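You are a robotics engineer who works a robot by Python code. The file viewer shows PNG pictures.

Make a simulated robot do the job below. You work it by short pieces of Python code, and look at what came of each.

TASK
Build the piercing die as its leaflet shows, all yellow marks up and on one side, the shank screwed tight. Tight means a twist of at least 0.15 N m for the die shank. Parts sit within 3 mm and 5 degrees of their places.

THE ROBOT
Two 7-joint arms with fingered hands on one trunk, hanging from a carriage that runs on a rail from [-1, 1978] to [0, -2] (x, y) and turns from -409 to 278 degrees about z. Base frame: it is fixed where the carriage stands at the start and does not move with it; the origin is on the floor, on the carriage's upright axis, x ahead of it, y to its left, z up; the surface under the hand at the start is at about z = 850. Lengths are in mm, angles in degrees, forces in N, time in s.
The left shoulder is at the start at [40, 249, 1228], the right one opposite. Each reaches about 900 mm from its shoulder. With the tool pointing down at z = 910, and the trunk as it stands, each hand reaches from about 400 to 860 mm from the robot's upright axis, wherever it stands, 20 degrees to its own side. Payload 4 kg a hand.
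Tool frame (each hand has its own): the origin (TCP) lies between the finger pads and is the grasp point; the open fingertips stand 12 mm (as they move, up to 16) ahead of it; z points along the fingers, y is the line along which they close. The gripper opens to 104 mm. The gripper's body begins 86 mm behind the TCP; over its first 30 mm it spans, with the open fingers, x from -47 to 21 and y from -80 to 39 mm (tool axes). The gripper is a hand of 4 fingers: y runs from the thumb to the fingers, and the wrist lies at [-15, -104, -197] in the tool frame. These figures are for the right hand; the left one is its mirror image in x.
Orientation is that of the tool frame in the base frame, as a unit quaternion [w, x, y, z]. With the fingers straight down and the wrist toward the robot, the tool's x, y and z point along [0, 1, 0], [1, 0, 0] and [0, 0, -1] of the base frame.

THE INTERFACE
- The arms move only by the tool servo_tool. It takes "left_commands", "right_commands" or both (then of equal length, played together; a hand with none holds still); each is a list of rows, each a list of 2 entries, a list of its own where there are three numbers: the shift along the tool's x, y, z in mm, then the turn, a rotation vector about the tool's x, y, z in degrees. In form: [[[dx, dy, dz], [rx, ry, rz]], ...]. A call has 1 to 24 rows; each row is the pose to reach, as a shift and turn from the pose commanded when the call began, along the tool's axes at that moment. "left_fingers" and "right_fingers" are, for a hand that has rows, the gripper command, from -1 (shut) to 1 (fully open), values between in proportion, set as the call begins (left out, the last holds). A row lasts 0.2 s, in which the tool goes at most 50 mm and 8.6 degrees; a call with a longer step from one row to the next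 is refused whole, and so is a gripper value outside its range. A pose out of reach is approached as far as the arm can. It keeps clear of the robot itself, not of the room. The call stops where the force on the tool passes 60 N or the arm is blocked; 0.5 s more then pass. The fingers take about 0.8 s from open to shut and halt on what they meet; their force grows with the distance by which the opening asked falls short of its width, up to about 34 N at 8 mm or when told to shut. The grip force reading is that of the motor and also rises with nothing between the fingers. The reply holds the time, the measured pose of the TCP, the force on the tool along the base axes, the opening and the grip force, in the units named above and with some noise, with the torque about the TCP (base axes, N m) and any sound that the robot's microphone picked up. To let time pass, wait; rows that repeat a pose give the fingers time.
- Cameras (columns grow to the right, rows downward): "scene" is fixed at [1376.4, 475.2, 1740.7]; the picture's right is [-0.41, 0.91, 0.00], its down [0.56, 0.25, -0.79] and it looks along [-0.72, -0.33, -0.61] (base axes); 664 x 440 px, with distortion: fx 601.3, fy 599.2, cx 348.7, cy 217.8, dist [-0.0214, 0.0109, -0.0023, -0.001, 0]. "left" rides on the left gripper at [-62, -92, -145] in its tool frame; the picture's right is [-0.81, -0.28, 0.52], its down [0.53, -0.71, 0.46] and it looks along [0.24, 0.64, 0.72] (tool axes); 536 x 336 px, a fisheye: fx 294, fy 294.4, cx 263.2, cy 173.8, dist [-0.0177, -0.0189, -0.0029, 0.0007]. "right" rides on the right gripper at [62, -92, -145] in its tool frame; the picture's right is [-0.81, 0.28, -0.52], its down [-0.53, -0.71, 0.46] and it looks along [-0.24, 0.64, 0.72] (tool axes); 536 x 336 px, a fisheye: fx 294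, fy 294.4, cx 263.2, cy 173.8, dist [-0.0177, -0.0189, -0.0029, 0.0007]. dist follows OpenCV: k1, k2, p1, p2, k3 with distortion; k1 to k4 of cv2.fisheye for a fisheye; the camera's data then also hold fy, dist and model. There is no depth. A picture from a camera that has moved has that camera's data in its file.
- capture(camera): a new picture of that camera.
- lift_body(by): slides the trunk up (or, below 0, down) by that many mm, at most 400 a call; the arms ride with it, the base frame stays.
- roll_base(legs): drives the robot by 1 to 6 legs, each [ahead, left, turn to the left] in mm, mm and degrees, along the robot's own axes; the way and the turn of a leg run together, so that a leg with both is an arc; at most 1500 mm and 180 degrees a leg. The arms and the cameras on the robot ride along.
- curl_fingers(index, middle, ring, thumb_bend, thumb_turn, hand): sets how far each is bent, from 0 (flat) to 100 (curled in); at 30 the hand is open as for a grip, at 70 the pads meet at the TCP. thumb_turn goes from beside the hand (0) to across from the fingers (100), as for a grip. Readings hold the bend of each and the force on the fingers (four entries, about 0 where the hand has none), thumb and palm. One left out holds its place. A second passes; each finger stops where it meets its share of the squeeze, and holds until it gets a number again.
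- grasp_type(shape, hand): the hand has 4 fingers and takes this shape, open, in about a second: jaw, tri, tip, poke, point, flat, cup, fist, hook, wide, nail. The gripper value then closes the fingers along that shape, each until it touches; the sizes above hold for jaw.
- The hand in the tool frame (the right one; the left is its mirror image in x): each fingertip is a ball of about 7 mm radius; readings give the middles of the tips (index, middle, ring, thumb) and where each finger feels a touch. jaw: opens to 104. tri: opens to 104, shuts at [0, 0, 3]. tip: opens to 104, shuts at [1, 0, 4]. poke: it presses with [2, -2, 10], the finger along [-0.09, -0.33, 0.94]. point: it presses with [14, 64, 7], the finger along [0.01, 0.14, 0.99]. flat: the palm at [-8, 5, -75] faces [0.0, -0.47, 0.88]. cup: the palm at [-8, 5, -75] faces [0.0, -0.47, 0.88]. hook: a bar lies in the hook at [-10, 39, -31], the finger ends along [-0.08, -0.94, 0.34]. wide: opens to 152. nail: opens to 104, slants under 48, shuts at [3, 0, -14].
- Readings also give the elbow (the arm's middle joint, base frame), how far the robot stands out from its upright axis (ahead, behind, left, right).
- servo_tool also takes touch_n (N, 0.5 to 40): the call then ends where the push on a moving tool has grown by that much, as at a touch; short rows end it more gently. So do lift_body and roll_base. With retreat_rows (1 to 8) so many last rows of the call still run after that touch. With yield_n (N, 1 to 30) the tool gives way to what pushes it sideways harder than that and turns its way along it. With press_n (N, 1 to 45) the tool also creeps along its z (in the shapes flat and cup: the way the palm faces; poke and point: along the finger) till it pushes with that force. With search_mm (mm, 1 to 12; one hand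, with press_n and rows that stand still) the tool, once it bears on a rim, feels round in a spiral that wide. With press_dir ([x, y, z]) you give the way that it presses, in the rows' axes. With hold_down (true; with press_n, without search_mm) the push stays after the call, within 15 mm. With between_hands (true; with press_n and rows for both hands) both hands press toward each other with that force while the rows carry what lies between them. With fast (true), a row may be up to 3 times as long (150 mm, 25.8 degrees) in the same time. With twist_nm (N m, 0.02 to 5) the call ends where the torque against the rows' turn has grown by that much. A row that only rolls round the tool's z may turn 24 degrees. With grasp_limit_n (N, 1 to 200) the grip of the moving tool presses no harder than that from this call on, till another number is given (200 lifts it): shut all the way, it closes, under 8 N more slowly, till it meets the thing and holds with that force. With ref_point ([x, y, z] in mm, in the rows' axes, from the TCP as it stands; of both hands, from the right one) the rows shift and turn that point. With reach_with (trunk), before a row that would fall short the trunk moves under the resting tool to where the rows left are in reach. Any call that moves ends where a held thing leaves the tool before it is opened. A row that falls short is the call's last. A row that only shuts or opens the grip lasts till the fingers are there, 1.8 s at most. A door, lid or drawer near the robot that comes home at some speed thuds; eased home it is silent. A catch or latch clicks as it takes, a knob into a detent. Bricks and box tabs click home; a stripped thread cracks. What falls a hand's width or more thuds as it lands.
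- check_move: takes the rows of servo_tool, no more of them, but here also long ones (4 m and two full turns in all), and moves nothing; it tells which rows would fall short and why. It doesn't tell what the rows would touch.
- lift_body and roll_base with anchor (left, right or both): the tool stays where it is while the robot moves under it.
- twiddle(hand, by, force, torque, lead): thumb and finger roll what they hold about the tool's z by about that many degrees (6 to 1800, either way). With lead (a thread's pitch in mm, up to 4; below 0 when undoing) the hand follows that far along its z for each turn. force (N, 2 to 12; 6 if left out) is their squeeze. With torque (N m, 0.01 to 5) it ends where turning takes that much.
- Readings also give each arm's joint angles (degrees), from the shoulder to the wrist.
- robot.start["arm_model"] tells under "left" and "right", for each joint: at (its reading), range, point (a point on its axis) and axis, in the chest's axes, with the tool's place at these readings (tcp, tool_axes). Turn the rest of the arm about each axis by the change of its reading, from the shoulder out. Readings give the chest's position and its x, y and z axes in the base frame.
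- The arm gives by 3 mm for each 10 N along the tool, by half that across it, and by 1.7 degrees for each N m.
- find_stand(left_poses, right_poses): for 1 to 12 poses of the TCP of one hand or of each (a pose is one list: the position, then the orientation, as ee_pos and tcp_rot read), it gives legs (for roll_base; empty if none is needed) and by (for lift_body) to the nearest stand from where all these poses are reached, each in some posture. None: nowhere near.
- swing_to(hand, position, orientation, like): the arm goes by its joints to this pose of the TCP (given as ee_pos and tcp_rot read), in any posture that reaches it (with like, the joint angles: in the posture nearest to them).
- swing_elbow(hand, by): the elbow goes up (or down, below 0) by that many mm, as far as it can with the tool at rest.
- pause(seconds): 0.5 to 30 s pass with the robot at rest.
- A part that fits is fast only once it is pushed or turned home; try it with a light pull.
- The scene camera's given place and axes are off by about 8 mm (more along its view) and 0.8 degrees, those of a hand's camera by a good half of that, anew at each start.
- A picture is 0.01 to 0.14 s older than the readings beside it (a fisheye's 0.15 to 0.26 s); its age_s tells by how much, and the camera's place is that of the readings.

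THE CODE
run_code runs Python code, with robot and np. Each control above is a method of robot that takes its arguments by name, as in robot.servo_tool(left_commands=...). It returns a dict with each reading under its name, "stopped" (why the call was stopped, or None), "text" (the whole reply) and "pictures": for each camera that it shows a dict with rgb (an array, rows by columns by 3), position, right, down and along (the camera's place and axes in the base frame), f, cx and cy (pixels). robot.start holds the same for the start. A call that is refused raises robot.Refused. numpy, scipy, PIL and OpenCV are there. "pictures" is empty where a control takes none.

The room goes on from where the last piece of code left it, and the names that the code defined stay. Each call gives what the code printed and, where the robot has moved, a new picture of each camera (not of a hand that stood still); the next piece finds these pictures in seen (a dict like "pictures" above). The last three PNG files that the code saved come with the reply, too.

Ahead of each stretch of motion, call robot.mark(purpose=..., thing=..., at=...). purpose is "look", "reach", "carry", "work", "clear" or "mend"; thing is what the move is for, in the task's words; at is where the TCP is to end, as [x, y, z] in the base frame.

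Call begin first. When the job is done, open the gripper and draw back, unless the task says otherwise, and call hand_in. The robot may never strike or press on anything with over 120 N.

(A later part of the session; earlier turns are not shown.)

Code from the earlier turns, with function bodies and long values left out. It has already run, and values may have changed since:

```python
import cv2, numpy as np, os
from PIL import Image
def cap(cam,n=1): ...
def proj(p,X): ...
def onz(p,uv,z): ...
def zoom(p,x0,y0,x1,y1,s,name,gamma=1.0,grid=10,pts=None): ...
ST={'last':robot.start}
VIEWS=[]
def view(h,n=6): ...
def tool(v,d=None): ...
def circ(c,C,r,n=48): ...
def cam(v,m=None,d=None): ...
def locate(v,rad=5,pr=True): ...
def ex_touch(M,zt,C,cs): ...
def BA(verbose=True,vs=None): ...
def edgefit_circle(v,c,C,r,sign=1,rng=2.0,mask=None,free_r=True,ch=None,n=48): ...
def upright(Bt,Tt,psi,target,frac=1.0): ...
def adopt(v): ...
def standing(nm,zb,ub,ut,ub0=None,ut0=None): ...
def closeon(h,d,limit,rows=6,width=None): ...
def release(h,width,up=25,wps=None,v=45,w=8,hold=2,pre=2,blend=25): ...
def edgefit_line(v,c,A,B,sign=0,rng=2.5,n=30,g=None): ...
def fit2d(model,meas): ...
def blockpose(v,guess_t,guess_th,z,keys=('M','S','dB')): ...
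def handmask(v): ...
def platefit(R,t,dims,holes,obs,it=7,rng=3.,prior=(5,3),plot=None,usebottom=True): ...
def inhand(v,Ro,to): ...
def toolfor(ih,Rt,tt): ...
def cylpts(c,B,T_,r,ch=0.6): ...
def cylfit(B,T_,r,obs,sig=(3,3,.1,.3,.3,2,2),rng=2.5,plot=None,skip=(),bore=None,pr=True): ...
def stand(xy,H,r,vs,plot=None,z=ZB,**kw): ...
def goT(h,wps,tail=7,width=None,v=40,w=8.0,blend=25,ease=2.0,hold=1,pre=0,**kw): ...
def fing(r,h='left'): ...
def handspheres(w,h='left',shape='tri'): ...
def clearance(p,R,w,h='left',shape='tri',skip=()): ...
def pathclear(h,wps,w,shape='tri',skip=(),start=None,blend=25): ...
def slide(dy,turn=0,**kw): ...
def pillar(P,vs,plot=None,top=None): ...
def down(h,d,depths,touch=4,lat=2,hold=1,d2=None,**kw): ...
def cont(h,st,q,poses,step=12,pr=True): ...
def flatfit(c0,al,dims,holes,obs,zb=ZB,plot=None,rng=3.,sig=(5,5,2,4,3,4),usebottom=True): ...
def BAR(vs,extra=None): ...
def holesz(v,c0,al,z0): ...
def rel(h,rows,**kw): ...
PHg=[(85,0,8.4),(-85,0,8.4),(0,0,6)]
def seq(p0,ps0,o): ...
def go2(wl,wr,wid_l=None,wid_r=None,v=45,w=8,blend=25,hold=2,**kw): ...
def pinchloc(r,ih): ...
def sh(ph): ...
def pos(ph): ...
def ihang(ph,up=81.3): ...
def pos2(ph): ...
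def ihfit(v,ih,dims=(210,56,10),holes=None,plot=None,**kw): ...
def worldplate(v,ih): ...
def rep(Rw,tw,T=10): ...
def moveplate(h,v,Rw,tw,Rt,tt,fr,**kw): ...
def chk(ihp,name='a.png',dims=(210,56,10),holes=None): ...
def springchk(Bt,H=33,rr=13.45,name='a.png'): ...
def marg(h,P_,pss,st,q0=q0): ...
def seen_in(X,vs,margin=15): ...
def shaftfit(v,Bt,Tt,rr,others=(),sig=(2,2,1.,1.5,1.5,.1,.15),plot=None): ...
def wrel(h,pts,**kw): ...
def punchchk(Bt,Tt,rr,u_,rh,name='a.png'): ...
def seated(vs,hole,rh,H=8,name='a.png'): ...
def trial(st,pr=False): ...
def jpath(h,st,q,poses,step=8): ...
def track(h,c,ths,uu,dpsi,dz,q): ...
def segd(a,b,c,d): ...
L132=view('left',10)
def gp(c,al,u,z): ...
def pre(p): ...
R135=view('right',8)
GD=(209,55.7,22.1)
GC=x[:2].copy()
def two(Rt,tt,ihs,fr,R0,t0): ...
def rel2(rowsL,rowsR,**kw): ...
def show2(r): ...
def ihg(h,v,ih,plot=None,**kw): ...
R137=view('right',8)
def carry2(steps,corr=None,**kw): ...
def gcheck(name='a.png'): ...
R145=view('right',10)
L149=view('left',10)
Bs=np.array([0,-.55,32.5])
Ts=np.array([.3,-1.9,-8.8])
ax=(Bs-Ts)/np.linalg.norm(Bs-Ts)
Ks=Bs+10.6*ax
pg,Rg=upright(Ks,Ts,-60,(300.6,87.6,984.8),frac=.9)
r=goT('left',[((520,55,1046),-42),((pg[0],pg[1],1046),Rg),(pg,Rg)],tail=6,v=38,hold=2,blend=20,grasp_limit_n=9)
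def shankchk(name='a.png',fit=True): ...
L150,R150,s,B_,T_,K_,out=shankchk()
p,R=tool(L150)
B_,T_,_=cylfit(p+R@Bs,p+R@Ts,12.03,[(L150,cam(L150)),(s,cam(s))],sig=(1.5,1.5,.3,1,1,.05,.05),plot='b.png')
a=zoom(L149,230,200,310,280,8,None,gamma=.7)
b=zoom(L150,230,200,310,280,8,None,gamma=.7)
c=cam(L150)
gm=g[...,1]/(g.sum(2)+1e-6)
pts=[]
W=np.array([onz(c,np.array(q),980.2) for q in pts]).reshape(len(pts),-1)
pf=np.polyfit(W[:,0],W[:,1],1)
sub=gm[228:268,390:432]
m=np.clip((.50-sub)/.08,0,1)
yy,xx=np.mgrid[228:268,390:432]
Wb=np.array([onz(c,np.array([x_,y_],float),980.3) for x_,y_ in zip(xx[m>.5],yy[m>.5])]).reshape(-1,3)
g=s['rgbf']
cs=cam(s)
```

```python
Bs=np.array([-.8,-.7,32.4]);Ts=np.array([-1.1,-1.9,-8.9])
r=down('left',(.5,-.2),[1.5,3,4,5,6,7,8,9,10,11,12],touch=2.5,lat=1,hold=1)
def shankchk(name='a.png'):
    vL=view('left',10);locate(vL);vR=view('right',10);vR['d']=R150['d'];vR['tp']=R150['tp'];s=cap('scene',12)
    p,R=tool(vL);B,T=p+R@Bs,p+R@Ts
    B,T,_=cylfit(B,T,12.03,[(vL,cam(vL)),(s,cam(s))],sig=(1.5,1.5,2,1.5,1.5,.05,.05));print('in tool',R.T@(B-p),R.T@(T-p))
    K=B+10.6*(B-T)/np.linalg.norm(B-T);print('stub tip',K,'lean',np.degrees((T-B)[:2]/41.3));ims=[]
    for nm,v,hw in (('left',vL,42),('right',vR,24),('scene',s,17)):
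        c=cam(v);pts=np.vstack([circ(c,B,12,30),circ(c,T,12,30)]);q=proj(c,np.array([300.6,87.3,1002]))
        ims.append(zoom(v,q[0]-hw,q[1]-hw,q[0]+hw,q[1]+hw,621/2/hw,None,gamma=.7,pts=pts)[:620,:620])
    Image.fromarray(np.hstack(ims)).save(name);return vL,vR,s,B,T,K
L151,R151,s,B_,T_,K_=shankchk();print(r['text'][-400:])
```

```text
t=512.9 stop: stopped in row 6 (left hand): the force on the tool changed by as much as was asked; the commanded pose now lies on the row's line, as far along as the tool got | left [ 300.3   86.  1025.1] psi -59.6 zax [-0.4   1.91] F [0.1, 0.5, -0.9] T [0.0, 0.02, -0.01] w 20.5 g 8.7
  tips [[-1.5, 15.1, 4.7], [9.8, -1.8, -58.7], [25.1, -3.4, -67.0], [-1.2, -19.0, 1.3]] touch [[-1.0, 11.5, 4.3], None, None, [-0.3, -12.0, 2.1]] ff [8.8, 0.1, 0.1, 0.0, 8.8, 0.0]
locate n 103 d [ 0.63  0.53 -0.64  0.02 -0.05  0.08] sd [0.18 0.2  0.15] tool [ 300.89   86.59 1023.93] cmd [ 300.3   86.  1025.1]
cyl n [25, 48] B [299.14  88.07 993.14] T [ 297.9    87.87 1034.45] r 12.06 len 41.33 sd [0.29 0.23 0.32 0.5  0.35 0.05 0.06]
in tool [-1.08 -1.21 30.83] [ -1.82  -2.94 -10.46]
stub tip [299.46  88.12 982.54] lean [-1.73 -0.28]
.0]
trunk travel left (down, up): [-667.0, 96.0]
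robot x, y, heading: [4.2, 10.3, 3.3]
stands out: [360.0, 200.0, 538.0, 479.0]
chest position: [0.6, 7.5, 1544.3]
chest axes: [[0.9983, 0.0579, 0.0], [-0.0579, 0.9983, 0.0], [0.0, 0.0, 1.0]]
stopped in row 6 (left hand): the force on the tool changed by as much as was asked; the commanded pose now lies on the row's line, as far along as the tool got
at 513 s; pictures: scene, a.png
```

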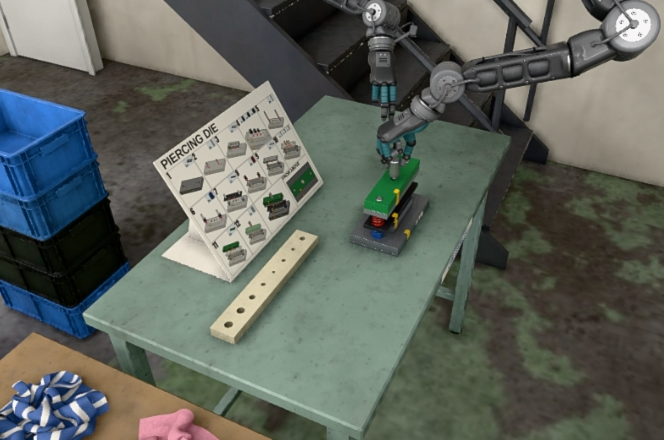

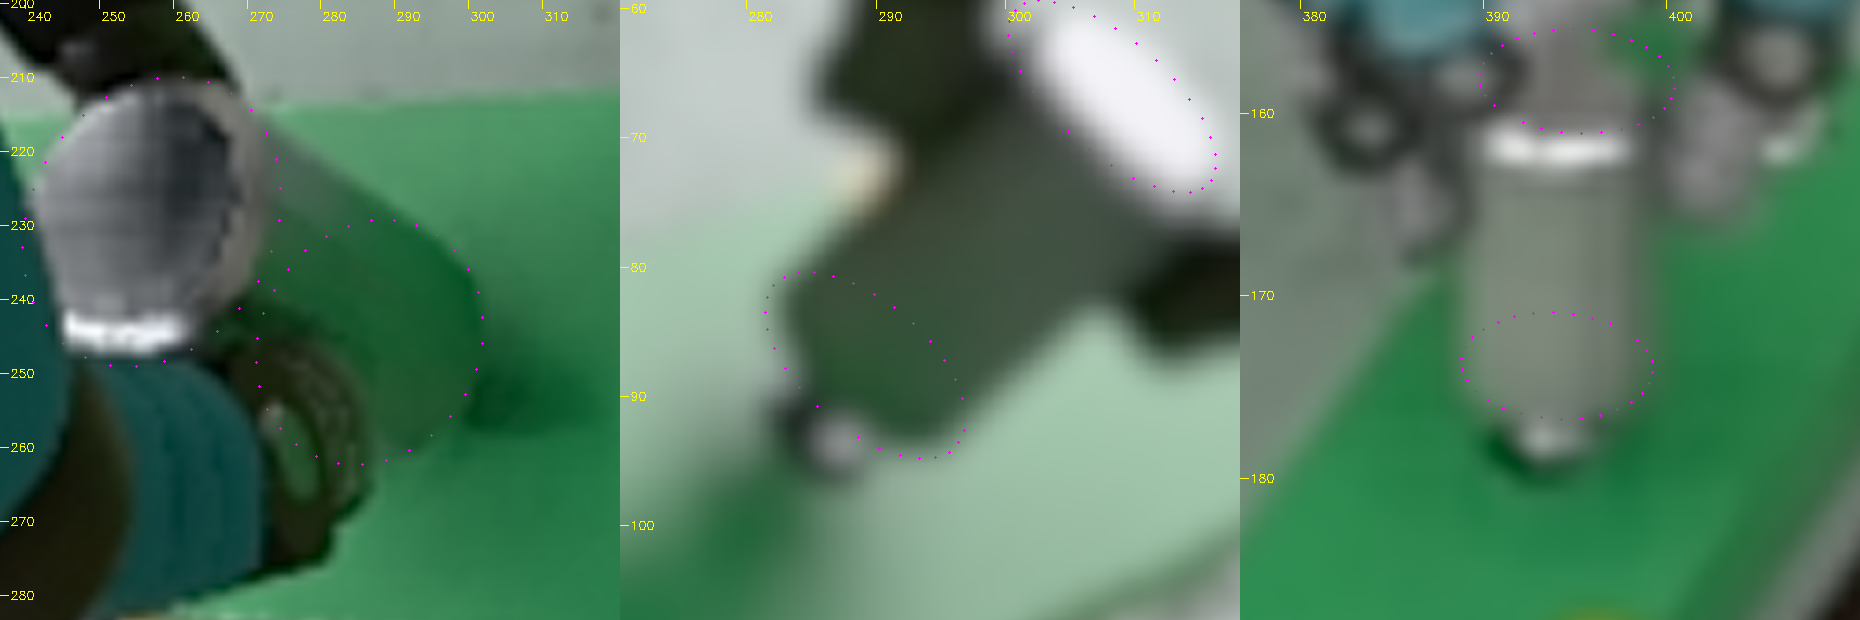

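```python
def blob(v,P,rad,dark=True,ch=1):
    c=cam(v);q=proj(c,np.array(P,float));g=v['rgbf'][...,ch]
    x0,y0=int(round(q[0])),int(round(q[1]));yy,xx=np.mgrid[y0-rad:y0+rad+1,x0-rad:x0+rad+1];sub=g[yy,xx]
    bg=np.median(np.r_[sub[0],sub[-1],sub[:,0],sub[:,-1]]);w=(bg-sub) if dark else (sub-bg);w=np.clip(w-.25*w.max(),0,None)
    u=np.array([(w*xx).sum(),(w*yy).sum()])/w.sum();return u,onz(c,u,P[2]).ravel()
for nm,v in (('R145',R145),('R150',R150),('R151',R151)):
    print(nm,'B',*blob(v,(216,86.6,980.3),11,False,2),'A',*blob(v,(386,88.6,980.3),7,False,2))
print('hole R145',*blob(R145,(301,87.5,980.3),7))
vR=view('right',20);vR['d']=R150['d'];vR['tp']=R150['tp'];s=cap('scene',24);vL=view('left',16);vL['d']=L151['d'];vL['tp']=L151['tp']
p,R=tool(L151);B0,T0=p+R@Bs,p+R@Ts;print(B0,T0)
for nm,v in (('left',vL),('right',vR),('scene',s)):
    print(nm);cylfit(B0,T0,12.03,[(v,cam(v))],sig=(1.5,1.5,.3,1,1,.05,.05),plot=nm+'.png')
g=s['rgbf'];print(np.round(g[174:182,388:399,1]));print(np.round(g[170:180,386:401,0]))
```

```text
R145 B [242.68 110.5 ] [217.05  87.05 980.3 ] A [314.92  81.83] [387.51  88.16 980.3 ]
R150 B [241.18 108.78] [216.95  89.79 980.3 ] A [313.01  87.59] [370.45  80.6  980.3 ]
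R151 B [241.01 108.26] [217.25  90.45 980.3 ] A [313.22  87.42] [371.32  80.73 980.3 ]
hole R145 [285.13  93.24] [302.41  87.57 980.3 ]
[299.64  87.82 991.56] [ 299.04   87.38 1032.87]
left
cyl n [25] B [299.55  87.91 991.62] T [ 299.05   87.09 1032.93] r 12.04 len 41.32 sd [0.38 0.31 0.3  0.51 0.39 0.05 0.05]
right
cyl n [46] B [302.17  88.77 991.65] T [ 301.32   88.77 1032.95] r 12.03 len 41.32 sd [0.65 0.28 0.3  0.88 0.52 0.05 0.05]
scene
cyl n [48] B [298.37  86.69 991.61] T [ 297.91   90.08 1032.79] r 11.99 len 41.32 sd [0.79 0.62 0.3  0.97 0.96 0.05 0.07]
[[ 83.  93. 102. 101. 101. 102. 100.  94.  86.  84.  75.]
 [ 84.  91.  99.  99.  99.  98.  97.  92.  83.  81.  73.]
 [ 85.  84.  89.  91.  94.  96.  93.  87.  78.  75.  69.]
 [ 90.  85.  77.  67.  81. 108.  96.  84.  62.  62.  66.]
 [ 93.  87.  64.  44.  74. 125. 110.  89.  71.  66.  68.]
 [ 95.  90.  75.  48.  41.  64.  61.  61.  69.  70.  74.]
 [ 95.  91.  89.  82.  61.  57.  61.  71.  80.  78.  79.]
 [ 97.  94.  93.  95.  90.  87.  86.  86.  88.  86.  87.]]
[[ 53.  32.  32.  59.  86.  93.  94.  94.  92.  87.  78.  76.  59.  45.  29.]
 [ 34.  23.  30.  59.  86.  92.  94.  94.  93.  88.  80.  76.  58.  44.  28.]
 [ 23.  20.  29.  59.  85.  91.  93.  93.  92.  87.  79.  76.  58.  44.  28.]
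 [ 20.  20.  29.  57.  82.  90.  91.  92.  90.  86.  78.  75.  59.  44.  27.]
 [ 17.  17.  26.  53.  78.  85.  88.  89.  88.  83.  75.  71.  55.  39.  25.]
 [ 15.  16.  23.  45.  69.  80.  84.  86.  85.  80.  70.  65.  48.  32.  22.]
 [ 13.  15.  18.  29.  48.  66.  79.  85.  83.  76.  62.  52.  34.  22.  18.]
 [ 16.  18.  18.  21.  27.  36.  65.  98.  87.  72.  41.  29.  19.  14.  15.]
 [ 16.  16.  18.  17.   8.   6.  53. 112.  97.  71.  40.  21.  11.  11.  13.]
 [ 18.  18.  18.  17.  12.   0.   6.  36.  34.  26.  22.  12.   9.  11.  13.]]
at 513 s; pictures: left.png, right.png, scene.png
```

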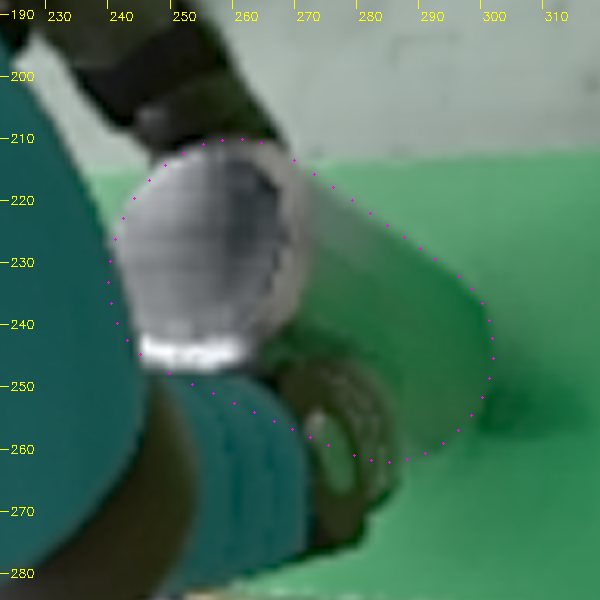

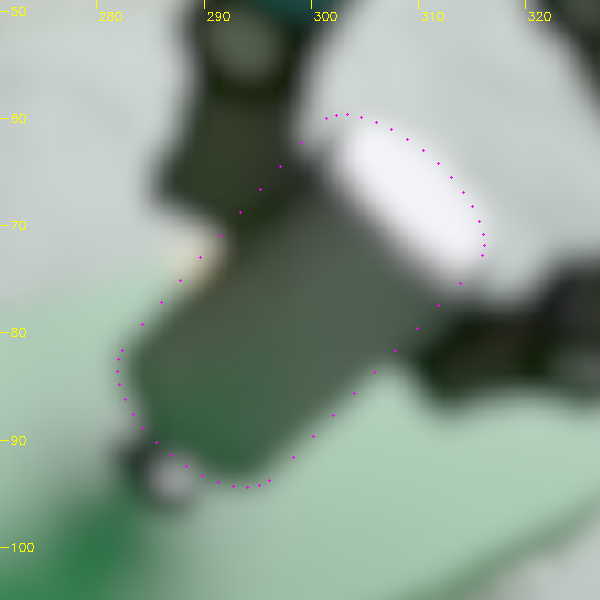

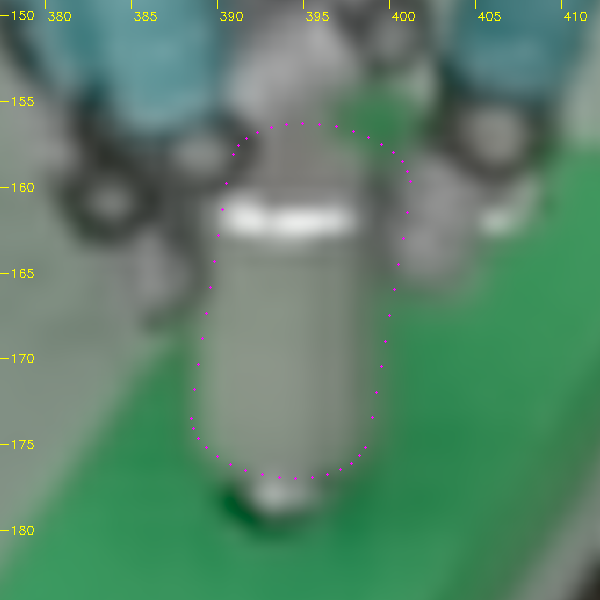

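```python
r=wrel('left',[(.7,-.5,.8),(1.4,-1.0,.5),(1.4,-1.0,.5),(1.4,-1.0,.5),(1.4,-1.0,.5)])
L152,R152,s,B_,T_,K_=shankchk();p,R=tool(L152);print('by hand',p+R@Bs,r['left_mean force'])
g=s['rgbf'];print(np.round(g[176:181,388:399,1]));print(np.round(g[173:180,386:401,0]))
```

```text
t=514.1 stop: None | left [ 302.8   84.3 1023.7] psi -59.6 zax [-0.4   1.91] F [0.4, -0.7, -1.0] T [-0.01, -0.01, 0.0] w 20.0 g 9.2
  tips [[-1.5, 15.1, 4.7], [9.8, -1.8, -58.7], [25.1, -3.4, -67.0], [-1.0, -18.7, 2.6]] touch [[-0.4, 10.7, 4.1], None, None, [0.8, -13.9, 3.0]] ff [8.0, 0.0, 0.0, 0.1, 8.0, 0.1]
locate n 103 d [ 0.43  0.82  0.69  0.05 -0.09  0.03] sd [0.18 0.21 0.16] tool [ 302.94   85.1  1024.73] cmd [ 301.7   85.  1025.6]
cyl n [26, 47] B [301.05  86.96 992.99] T [ 300.31   86.02 1034.29] r 11.94 len 41.32 sd [0.27 0.2  0.3  0.51 0.33 0.05 0.13]
in tool [-1.01 -1.59 31.8 ] [-1.7  -2.42 -9.5 ]
stub tip [301.24  87.2  982.39] lean [-1.03 -1.3 ]
by hand [301.68  86.32 992.36] [-0.07, -0.53, -1.62]
[[ 85.  89.  95.  98. 101.  96.  94.  86.  83.  72.  74.]
 [ 87.  80.  78.  86. 112.  88.  82.  63.  63.  63.  72.]
 [ 90.  80.  58.  70. 135.  98.  92.  70.  63.  66.  73.]
 [ 94.  86.  68.  50.  78.  81.  85.  83.  76.  76.  79.]
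 [ 94.  89.  87.  78.  68.  65.  67.  75.  81.  83.  82.]]
[[ 21.  27.  54.  87.  96.  96.  97.  95.  91.  84.  80.  66.  51.  32.  20.]
 [ 18.  24.  50.  81.  92.  94.  95.  93.  89.  82.  77.  64.  49.  29.  17.]
 [ 16.  22.  42.  71.  84.  89.  91.  90.  87.  79.  73.  56.  40.  25.  16.]
 [ 16.  17.  28.  48.  68.  82.  89.  87.  83.  72.  63.  41.  28.  20.  16.]
 [ 17.  18.  20.  27.  42.  65. 101.  79.  70.  44.  32.  19.  16.  16.  14.]
 [ 16.  17.  17.  17.  11.  42. 120.  85.  74.  40.  19.  10.   9.  12.  13.]
 [ 17.  18.  18.  16.  11.   8.  48.  55.  53.  39.  19.  11.  10.  13.  13.]]
at 514 s; pictures: scene, a.png
```

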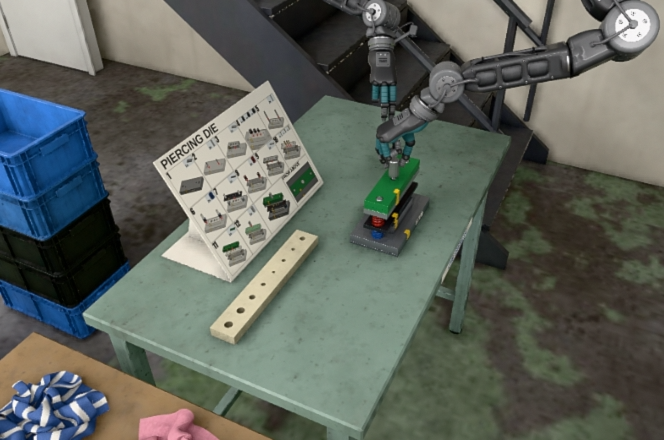

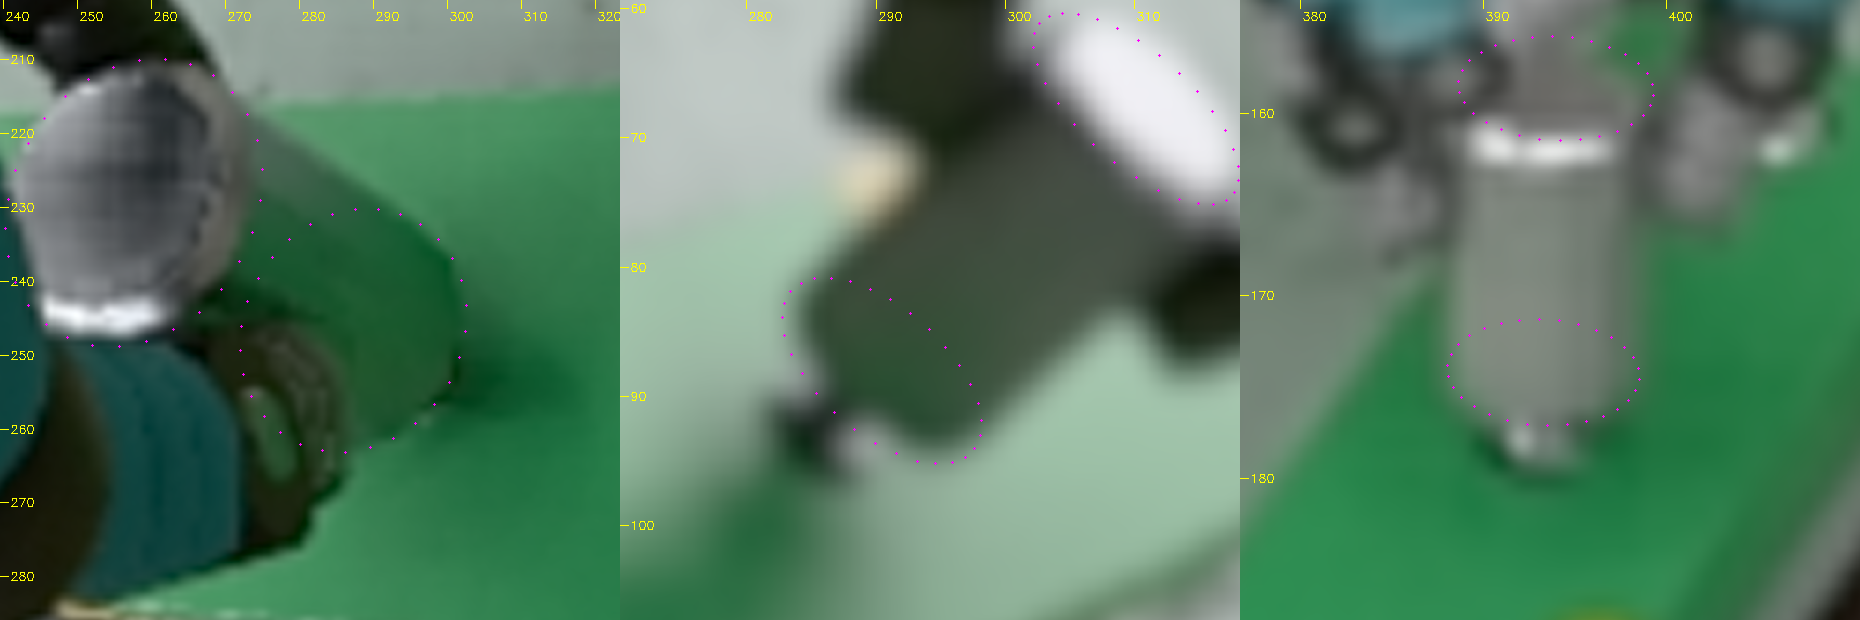

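```python
r=down('left',(0,0),[1,2,3,4,5,6,7,8,9,10],touch=2.5,lat=0,hold=1)
L153,R153,s,B_,T_,K_=shankchk();p,R=tool(L153);print('by hand',p+R@Bs)
g=s['rgbf'];print(np.round(g[176:181,388:399,1]));print(np.round(g[173:181,386:401,0]))
```

```text
t=515.2 stop: stopped in row 3 (left hand): the force on the tool changed by as much as was asked; the commanded pose now lies on the row's line, as far along as the tool got | left [ 303.3   85.4 1023. ] psi -59.6 zax [-0.4   1.91] F [-0.1, 0.4, -0.3] T [-0.02, -0.02, 0.0] w 20.0 g 9.1
  tips [[-1.5, 15.1, 4.7], [9.8, -1.8, -58.7], [25.1, -3.4, -67.0], [-0.8, -18.8, 1.7]] touch [[-1.3, 10.7, 3.9], None, None, [-0.4, -14.7, 3.8]] ff [8.0, 0.0, 0.0, 0.1, 8.2, 0.0]
locate n 109 d [ 0.2   0.2   0.11  0.04 -0.05  0.05] sd [0.18 0.2  0.15] tool [ 303.28   84.91 1023.9 ] cmd [ 303.3   85.4 1023. ]
cyl n [25, 48] B [302.23  87.03 993.15] T [ 300.46   86.11 1034.43] r 12.03 len 41.33 sd [0.26 0.22 0.32 0.47 0.32 0.05 0.05]
in tool [-0.16 -1.42 30.81] [ -1.71  -2.79 -10.47]
stub tip [302.68  87.26 982.57] lean [-2.46 -1.27]
by hand [302.03  86.14 991.53]
[[ 87.  97. 101.  99.  96.  96.  92.  84.  83.  72.  71.]
 [ 85.  81.  79.  86.  93.  89.  85.  72.  67.  63.  69.]
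 [ 87.  76.  58.  83. 138. 114.  98.  65.  57.  60.  69.]
 [ 92.  83.  66.  72. 132. 107.  90.  65.  64.  69.  76.]
 [ 92.  87.  83.  76.  81.  70.  67.  68.  74.  78.  79.]]
[[ 22.  30.  59.  87.  94.  94.  92.  92.  88.  79.  76.  58.  46.  29.  19.]
 [ 18.  29.  58.  84.  92.  93.  92.  91.  87.  79.  75.  59.  44.  27.  17.]
 [ 17.  26.  51.  78.  87.  89.  89.  88.  85.  76.  71.  53.  40.  26.  16.]
 [ 15.  20.  36.  62.  78.  83.  84.  84.  80.  70.  65.  44.  29.  20.  15.]
 [ 16.  18.  23.  34.  47.  67.  81.  79.  74.  56.  41.  24.  17.  16.  14.]
 [ 15.  17.  17.  17.  16.  59. 125. 104.  85.  42.  20.  10.   9.  12.  12.]
 [ 16.  17.  18.  16.  13.  36. 108.  88.  66.  30.  15.  10.  10.  12.  12.]
 [ 16.  16.  15.  14.  17.  23.  38.  31.  24.  16.  13.  11.   9.  12.  14.]]
at 515 s; pictures: scene, a.png
```

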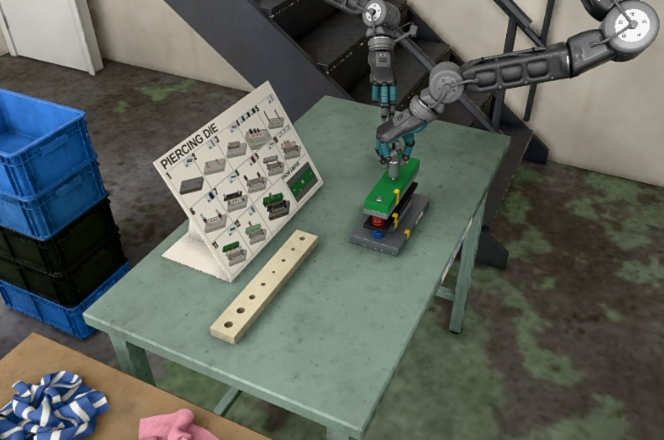

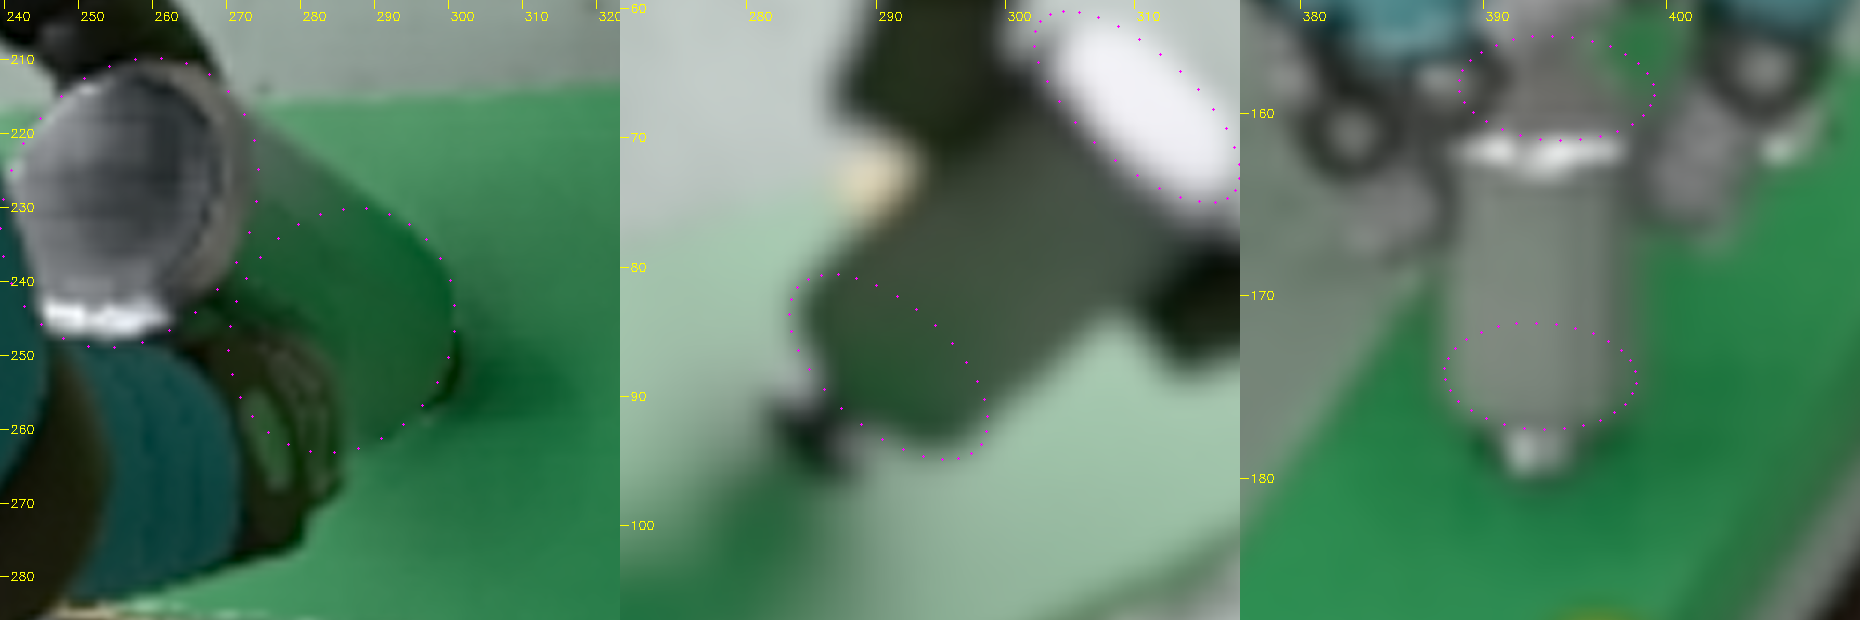

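```python
vL=view('left',24);vL['d']=L153['d'];vL['tp']=L153['tp'];c=cam(vL)
ims=[]
for v in (L150,L151,L152,vL):
    c=cam(v);pts=circ(c,np.array([300.6,87.2,980.6]),5.5,40)
    ims.append(zoom(v,280,236,312,268,14,None,gamma=.5,pts=pts)[:448,:448])
Image.fromarray(np.hstack(ims)).save('a.png')
# hole and stub sizes from earlier views
for v,ihh in ((R137,None),(R135,None),(L132,None)):
    pass
c=cam(R135);q=proj(c,np.r_[GC,872.6]);a=zoom(R135,q[0]-14,q[1]-14,q[0]+14,q[1]+14,16,None,gamma=.6,pts=np.vstack([circ(c,np.r_[GC,872.6],5,30),circ(c,np.r_[GC,872.6],6,30)]))[:440,:440]
c=cam(L132);q=proj(c,np.r_[GC,872.6]);b=zoom(L132,q[0]-10,q[1]-10,q[0]+10,q[1]+10,22.1,None,gamma=.6,pts=np.vstack([circ(c,np.r_[GC,872.6],5,30),circ(c,np.r_[GC,872.6],6,30)]))[:440,:440]
v=VIEWS[65];c=cam(v);P=np.array([634.05,36.76,850.5]);q=proj(c,P);d=zoom(v,q[0]-14,q[1]-14,q[0]+14,q[1]+14,16,None,gamma=.6,pts=np.vstack([circ(c,P,5,30),circ(c,P+[0,0,10.6],12,40)]))[:440,:440]
vR=view('right',24);vR['d']=R150['d'];vR['tp']=R150['tp'];e=zoom(vR,274,80,302,108,16,None,gamma=.7)[:440,:440]
Image.fromarray(np.hstack([a,b,d,e])).save('b.png')
g=vL['rgbf'];gm=g[...,1]/(g.sum(2)+1e-6);c=cam(vL)
sub=gm[226:268,390:434];m=np.clip((.50-sub)/.08,0,1);yy,xx=np.mgrid[226:268,390:434]
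Wb=np.array([onz(c,np.array([x_,y_],float),980.3) for x_,y_ in zip(xx[m>.5],yy[m>.5])]).reshape(-1,3);print('pillar B',Wb.mean(0))
print(np.round(g[244:260,296:306,1]))
```

```text
pillar B [216.23  86.56 980.3 ]
[[56. 54. 53. 52. 52. 63. 64. 62. 63. 66.]
 [55. 54. 54. 53. 52. 65. 64. 61. 60. 62.]
 [55. 54. 53. 52. 52. 59. 60. 58. 57. 59.]
 [54. 53. 53. 52. 49. 42. 51. 57. 58. 60.]
 [53. 52. 51. 50. 47. 34. 44. 52. 54. 58.]
 [52. 52. 50. 49. 43. 29. 38. 47. 51. 55.]
 [53. 51. 50. 47. 39. 23. 35. 45. 49. 52.]
 [53. 51. 51. 46. 37. 20. 31. 41. 45. 47.]
 [53. 51. 50. 41. 27. 18. 32. 41. 43. 44.]
 [52. 51. 49. 37. 21. 20. 35. 41. 41. 43.]
 [51. 50. 48. 33. 19. 26. 36. 40. 41. 43.]
 [50. 48. 41. 29. 22. 31. 37. 40. 41. 44.]
 [49. 42. 29. 25. 30. 36. 38. 39. 42. 45.]
 [47. 36. 40. 42. 41. 41. 41. 42. 45. 51.]
 [56. 56. 54. 50. 47. 46. 45. 47. 50. 54.]
 [64. 70. 61. 55. 53. 53. 54. 56. 59. 61.]]
at 515 s; pictures: a.png, b.png
```

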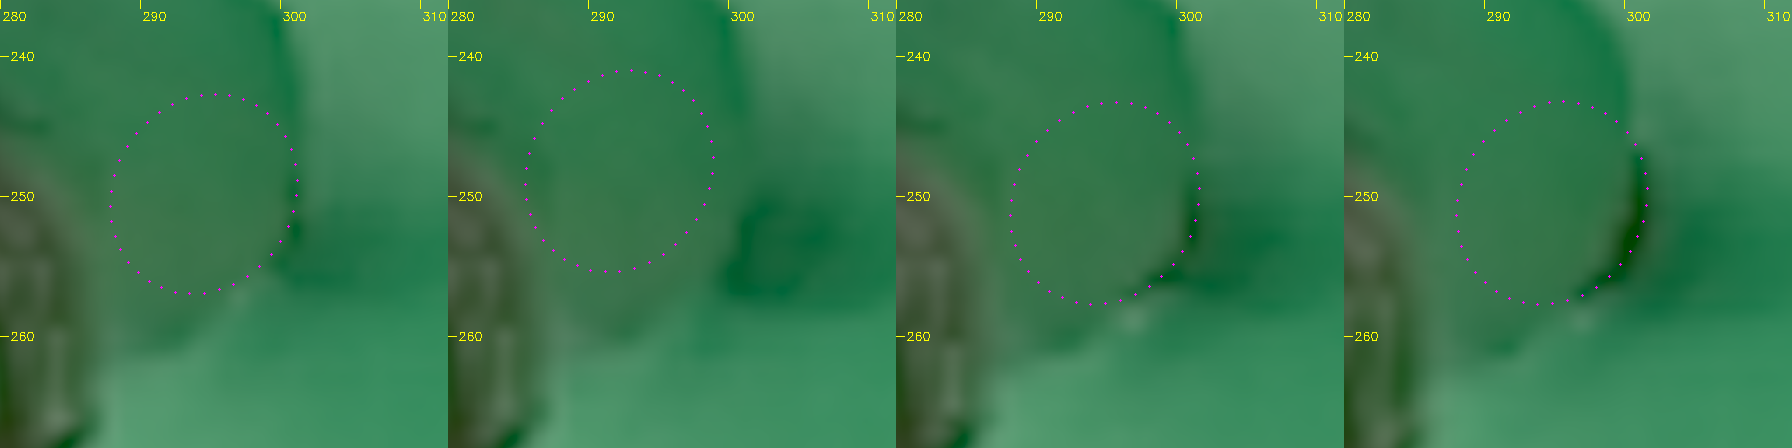

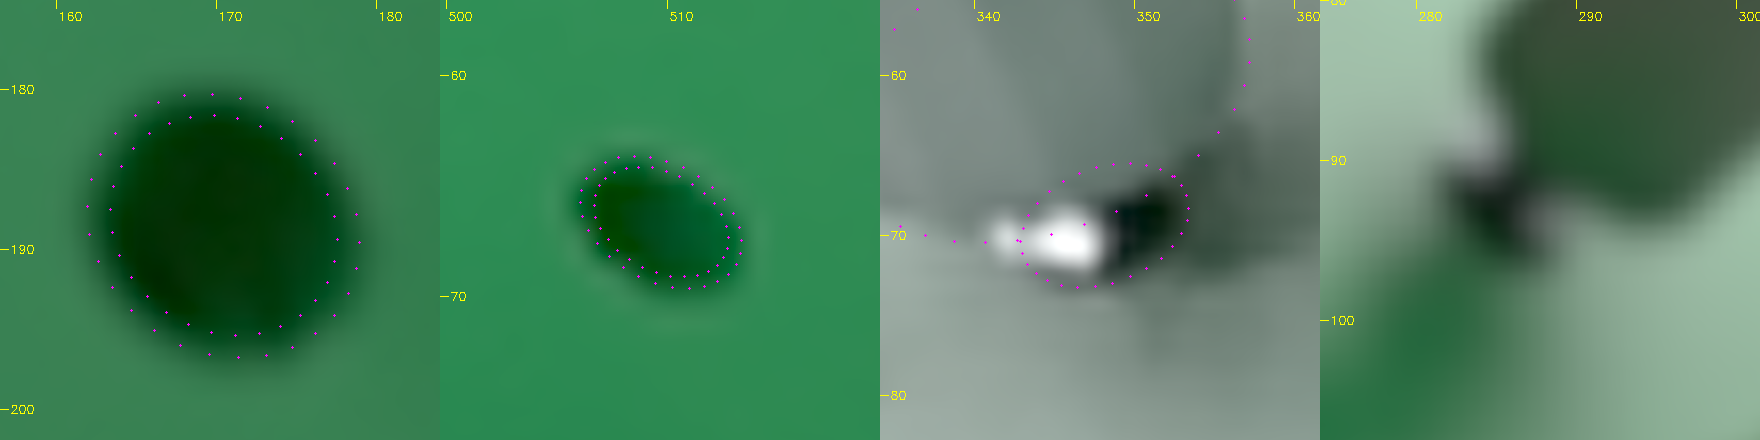

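```python
def scene_axis(s,rows=range(165,175)):
    g=s['rgbf'];out=[]
    for r_ in rows:
        f=(g[r_,383:404,0]+g[r_,383:404,2])/2;x=np.arange(383,404);lo=np.median(np.r_[f[:3],f[-3:]]);hi=np.median(f[8:13]);th=(lo+hi)/2
        k=np.where(f>th)[0];k=k[(k>1)&(k<19)];a,b=k[0],k[-1]
        out.append((r_,x[a]-(f[a]-th)/(f[a]-f[a-1]+1e-9),x[b]+(f[b]-th)/(f[b]-f[b+1]+1e-9)))
    return np.array(out)
s=cap('scene',24);o=scene_axis(s,range(168,176));print(np.round(np.c_[o,(o[:,1]+o[:,2])/2],2))
cs=cam(s);print([np.round(proj(cs,np.array([301.2,87.3,z])),2) for z in (980.5,992,1010,1033)])
p,R=tool(L153);B0=np.array([302.2,86.5,992.2]);T0=B0+[-1,-.5,41.3]
for nm,v in (('left',vL),('right',vR)):
    print(nm);cylfit(B0,T0,12.03,[(v,cam(v))],sig=(1.5,1.5,.3,1.5,1.5,.05,.3),plot=nm+'.png')
print(np.round(s['rgbf'][160:165,386:401].mean(2)))
```

```text
[[168.   388.27 396.34 392.3 ]
 [169.   387.45 396.26 391.86]
 [170.   385.02 396.31 390.67]
 [171.   388.16 396.48 392.32]
 [172.   388.07 396.68 392.38]
 [173.   387.95 396.86 392.4 ]
 [174.   387.91 397.08 392.5 ]
 [175.   388.07 396.87 392.47]]
[array([393.08, 178.73]), array([393.34, 174.58]), array([393.76, 167.99]), array([394.31, 159.42])]
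left
cyl n [27] B [302.4   87.19 992.21] T [ 301.57   85.78 1033.49] r 12.09 len 41.32 sd [0.43 0.27 0.3  0.58 0.42 0.05 0.25]
right
cyl n [46] B [304.35  87.21 992.29] T [ 300.89   87.05 1033.46] r 12.07 len 41.31 sd [0.91 0.33 0.31 1.63 0.61 0.05 0.14]
[[ 36.  40.  45.  39.  45.  73.  79.  76.  76.  75.  71.  67.  58.  53.  55.]
 [ 36.  36.  38.  49.  84. 113.  90.  92. 105. 100. 100.  85.  62.  48.  62.]
 [ 44.  40.  61. 110. 166. 201. 144. 171. 215. 195. 172. 139.  67.  51.  67.]
 [ 56.  43.  49.  80. 100. 121. 134. 163. 162. 118.  92.  73.  51.  58.  81.]
 [ 79.  56.  43.  75.  90.  89.  93.  97.  92.  78.  74.  61.  49.  54.  76.]]
at 515 s; pictures: left.png, right.png
```

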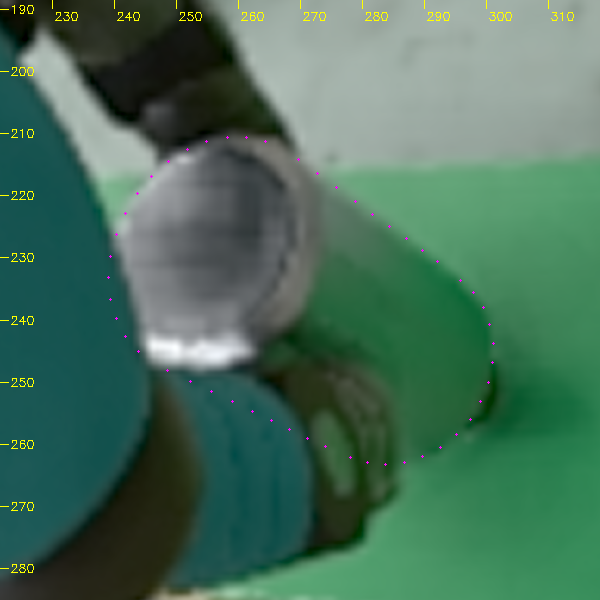

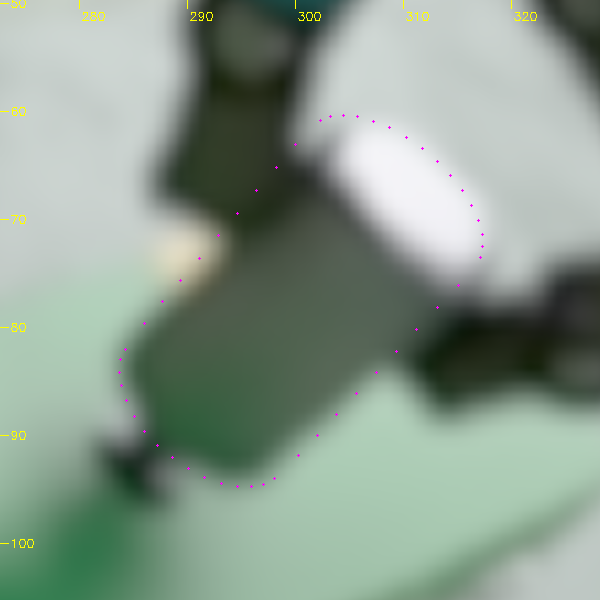

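```python
r=wrel('left',[(-.4,.1,.8),(-.9,.3,.6),(-.9,.3,.6),(-.9,.3,.6),(-.9,.3,.6)])
def fine(name='a.png'):
    vL=view('left',20);locate(vL);vR=view('right',16);vR['d']=R150['d'];vR['tp']=R150['tp'];s=cap('scene',20)
    p,R=tool(vL);B,T,_=cylfit(p+R@Bs,p+R@Ts,12.03,[(vL,cam(vL))],sig=(1.5,1.5,.3,1,1,.05,.05))
    g=vL['rgbf'];gm=g[...,1]/(g.sum(2)+1e-6);c=cam(vL);q=np.round(proj(c,np.array([216.2,86.6,980.3]))).astype(int)
    yy,xx=np.mgrid[q[1]-19:q[1]+20,q[0]-19:q[0]+20];m=gm[yy,xx]<.46
    Wb=np.array([onz(c,np.array([x_,y_],float),980.3) for x_,y_ in zip(xx[m],yy[m])]).reshape(-1,3).mean(0);print('pillar B',Wb,'body bottom - (pillar+85)',B-Wb-[85,.8,0])
    o=scene_axis(s,range(171,176));print('scene body centre',np.round((o[:,1]+o[:,2])/2,2))
    print(np.round(s['rgbf'][176:181,388:399,1]))
    ims=[zoom(vL,276,230,316,270,15,None,gamma=.5,pts=circ(c,np.array([301.2,87.3,980.6]),6.3,40))[:600,:600],zoom(vR,274,78,302,106,21.5,None,gamma=.7)[:600,:600],zoom(s,385,167,401,183,37.6,None,gamma=.7)[:600,:600]]
    Image.fromarray(np.hstack(ims)).save(name);return vL,vR,s
L154,R154,s=fine();print(r['left_mean force'])
```

```text
t=516.4 stop: None | left [ 301.8   85.  1023. ] psi -59.6 zax [-0.4   1.91] F [-0.1, 0.3, -2.3] T [0.04, 0.0, 0.0] w 19.6 g 8.9
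  tips [[-1.5, 15.1, 4.7], [9.8, -1.8, -58.7], [25.1, -3.4, -67.0], [-0.9, -19.1, 2.9]] touch [[-0.6, 10.4, 4.2], None, None, [-0.3, -14.0, 2.6]] ff [8.3, 0.0, 0.0, 0.1, 8.2, 0.1]
locate n 101 d [-0.01  0.34  0.9   0.06 -0.08  0.06] sd [0.18 0.21 0.16] tool [ 301.83   85.52 1024.39] cmd [ 302.4   85.7 1023.6]
cyl n [22] B [300.86  87.2  992.05] T [ 300.28   86.31 1033.35] r 12.04 len 41.32 sd [0.43 0.34 0.3  0.56 0.44 0.05 0.05]
pillar B [216.12  86.72 980.3 ] body bottom - (pillar+85) [-0.26 -0.32 11.75]
scene body centre [392.91 392.94 392.96 392.91 392.87]
[[ 84.  88.  94.  96.  98.  93.  91.  85.  80.  73.  68.]
 [ 87.  81.  78.  86. 112.  91.  81.  69.  60.  62.  66.]
 [ 91.  81.  55.  60. 127. 102.  94.  66.  56.  62.  68.]
 [ 93.  87.  70.  48.  72.  71.  72.  58.  64.  72.  75.]
 [ 93.  89.  87.  80.  68.  62.  67.  74.  81.  83.  81.]]
[0.25, 0.05, -1.74]
at 516 s; pictures: scene, a.png
```

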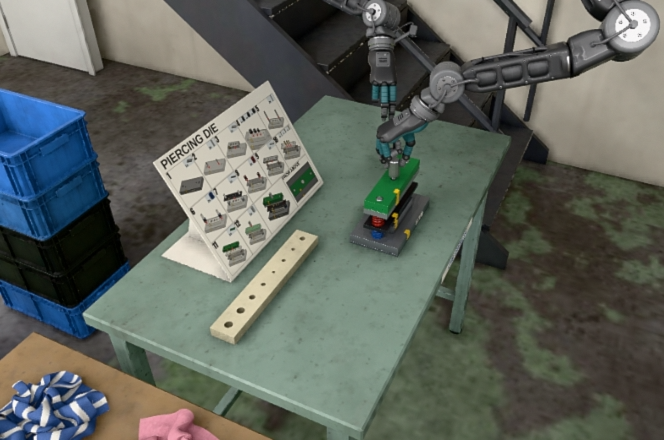

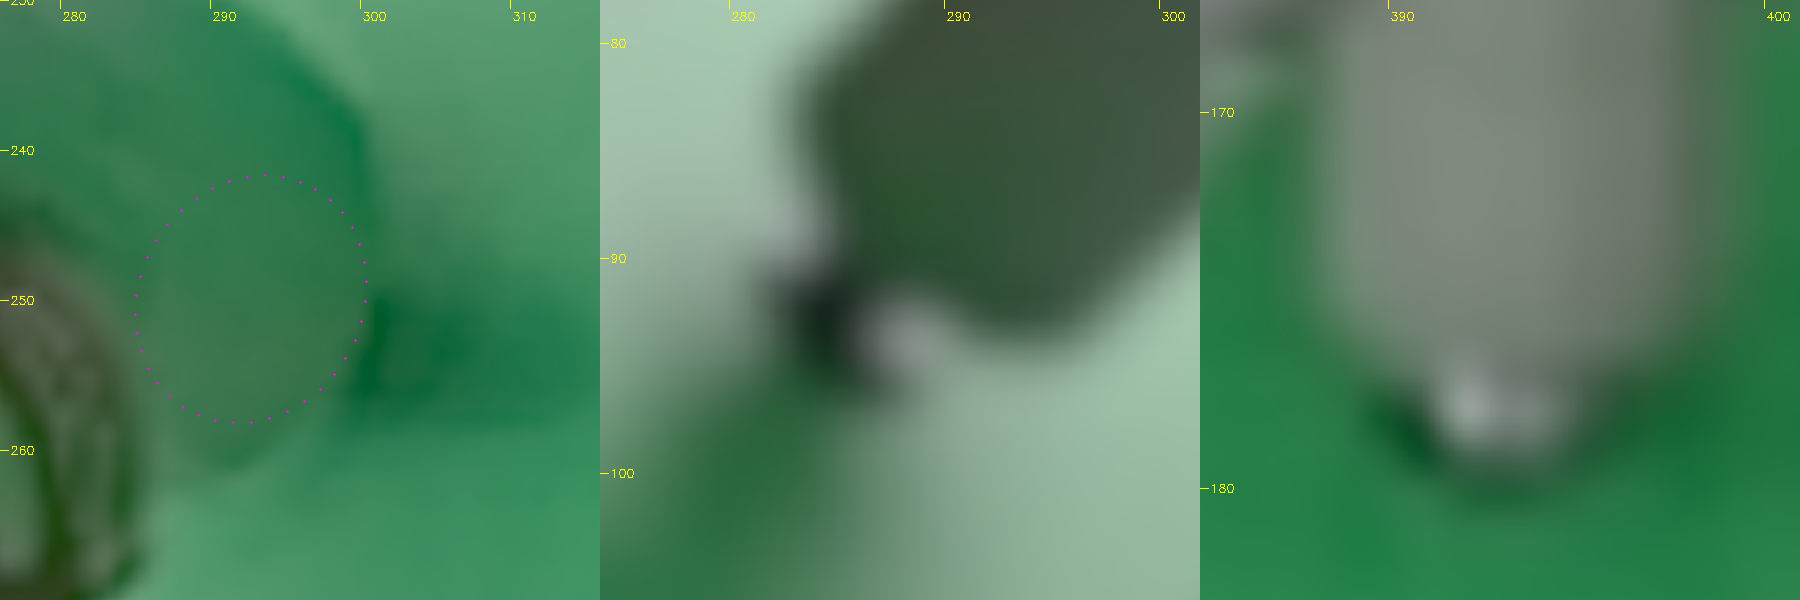

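```python
r=down('left',(0,0),[.7,1.4,2.1,2.8,3.5,4.2,5,6,7,8,9,10],touch=2.5,lat=0,hold=1)
L155,R155,s=fine();print(r['text'][-250:])
```

```text
t=518.4 stop: stopped in row 8 (left hand): the force on the tool changed by as much as was asked; the commanded pose now lies on the row's line, as far along as the tool got | left [ 301.9   86.6 1020.9] psi -59.7 zax [-0.34  1.69] F [-1.1, 0.6, -1.9] T [-0.02, 0.0, 0.0] w 19.2 g 9.0
  tips [[-1.5, 15.1, 4.7], [9.8, -1.8, -58.7], [25.1, -3.4, -67.0], [-1.4, -19.9, 2.6]] touch [[-1.6, 10.0, 3.6], None, None, [-1.4, -14.7, 2.3]] ff [8.2, 0.1, 0.1, 0.0, 8.7, 0.0]
locate n 100 d [-0.21  0.05 -0.39  0.03 -0.01  0.15] sd [0.18 0.2  0.16] tool [ 302.18   86.08 1020.58] cmd [ 301.9   86.6 1020.9]
cyl n [23] B [300.63  87.22 988.2 ] T [ 298.33   88.05 1029.44] r 12.03 len 41.32 sd [0.6  0.43 0.3  0.76 0.55 0.05 0.05]
pillar B [216.15  86.84 980.3 ] body bottom - (pillar+85) [-0.53 -0.42  7.9 ]
scene body centre [392.91 392.87 392.81 392.77 392.68]
[[ 85.  97.  98.  97.  93.  95.  92.  82.  76.  69.  65.]
 [ 82.  91.  95.  94.  85.  87.  85.  77.  73.  66.  63.]
 [ 78.  72.  65.  82.  84.  83.  81.  70.  66.  62.  63.]
 [ 84.  74.  69.  98. 124. 111.  95.  66.  64.  64.  69.]
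 [ 87.  80.  75.  84. 105. 104.  86.  70.  69.  70.  76.]]
3]
chest axes: [[0.9983, 0.0578, -0.0001], [-0.0578, 0.9983, 0.0001], [0.0001, 0.0, 1.0]]
stopped in row 8 (left hand): the force on the tool changed by as much as was asked; the commanded pose now lies on the row's line, as far along as the tool got
at 518 s; pictures: scene, left, a.png
```

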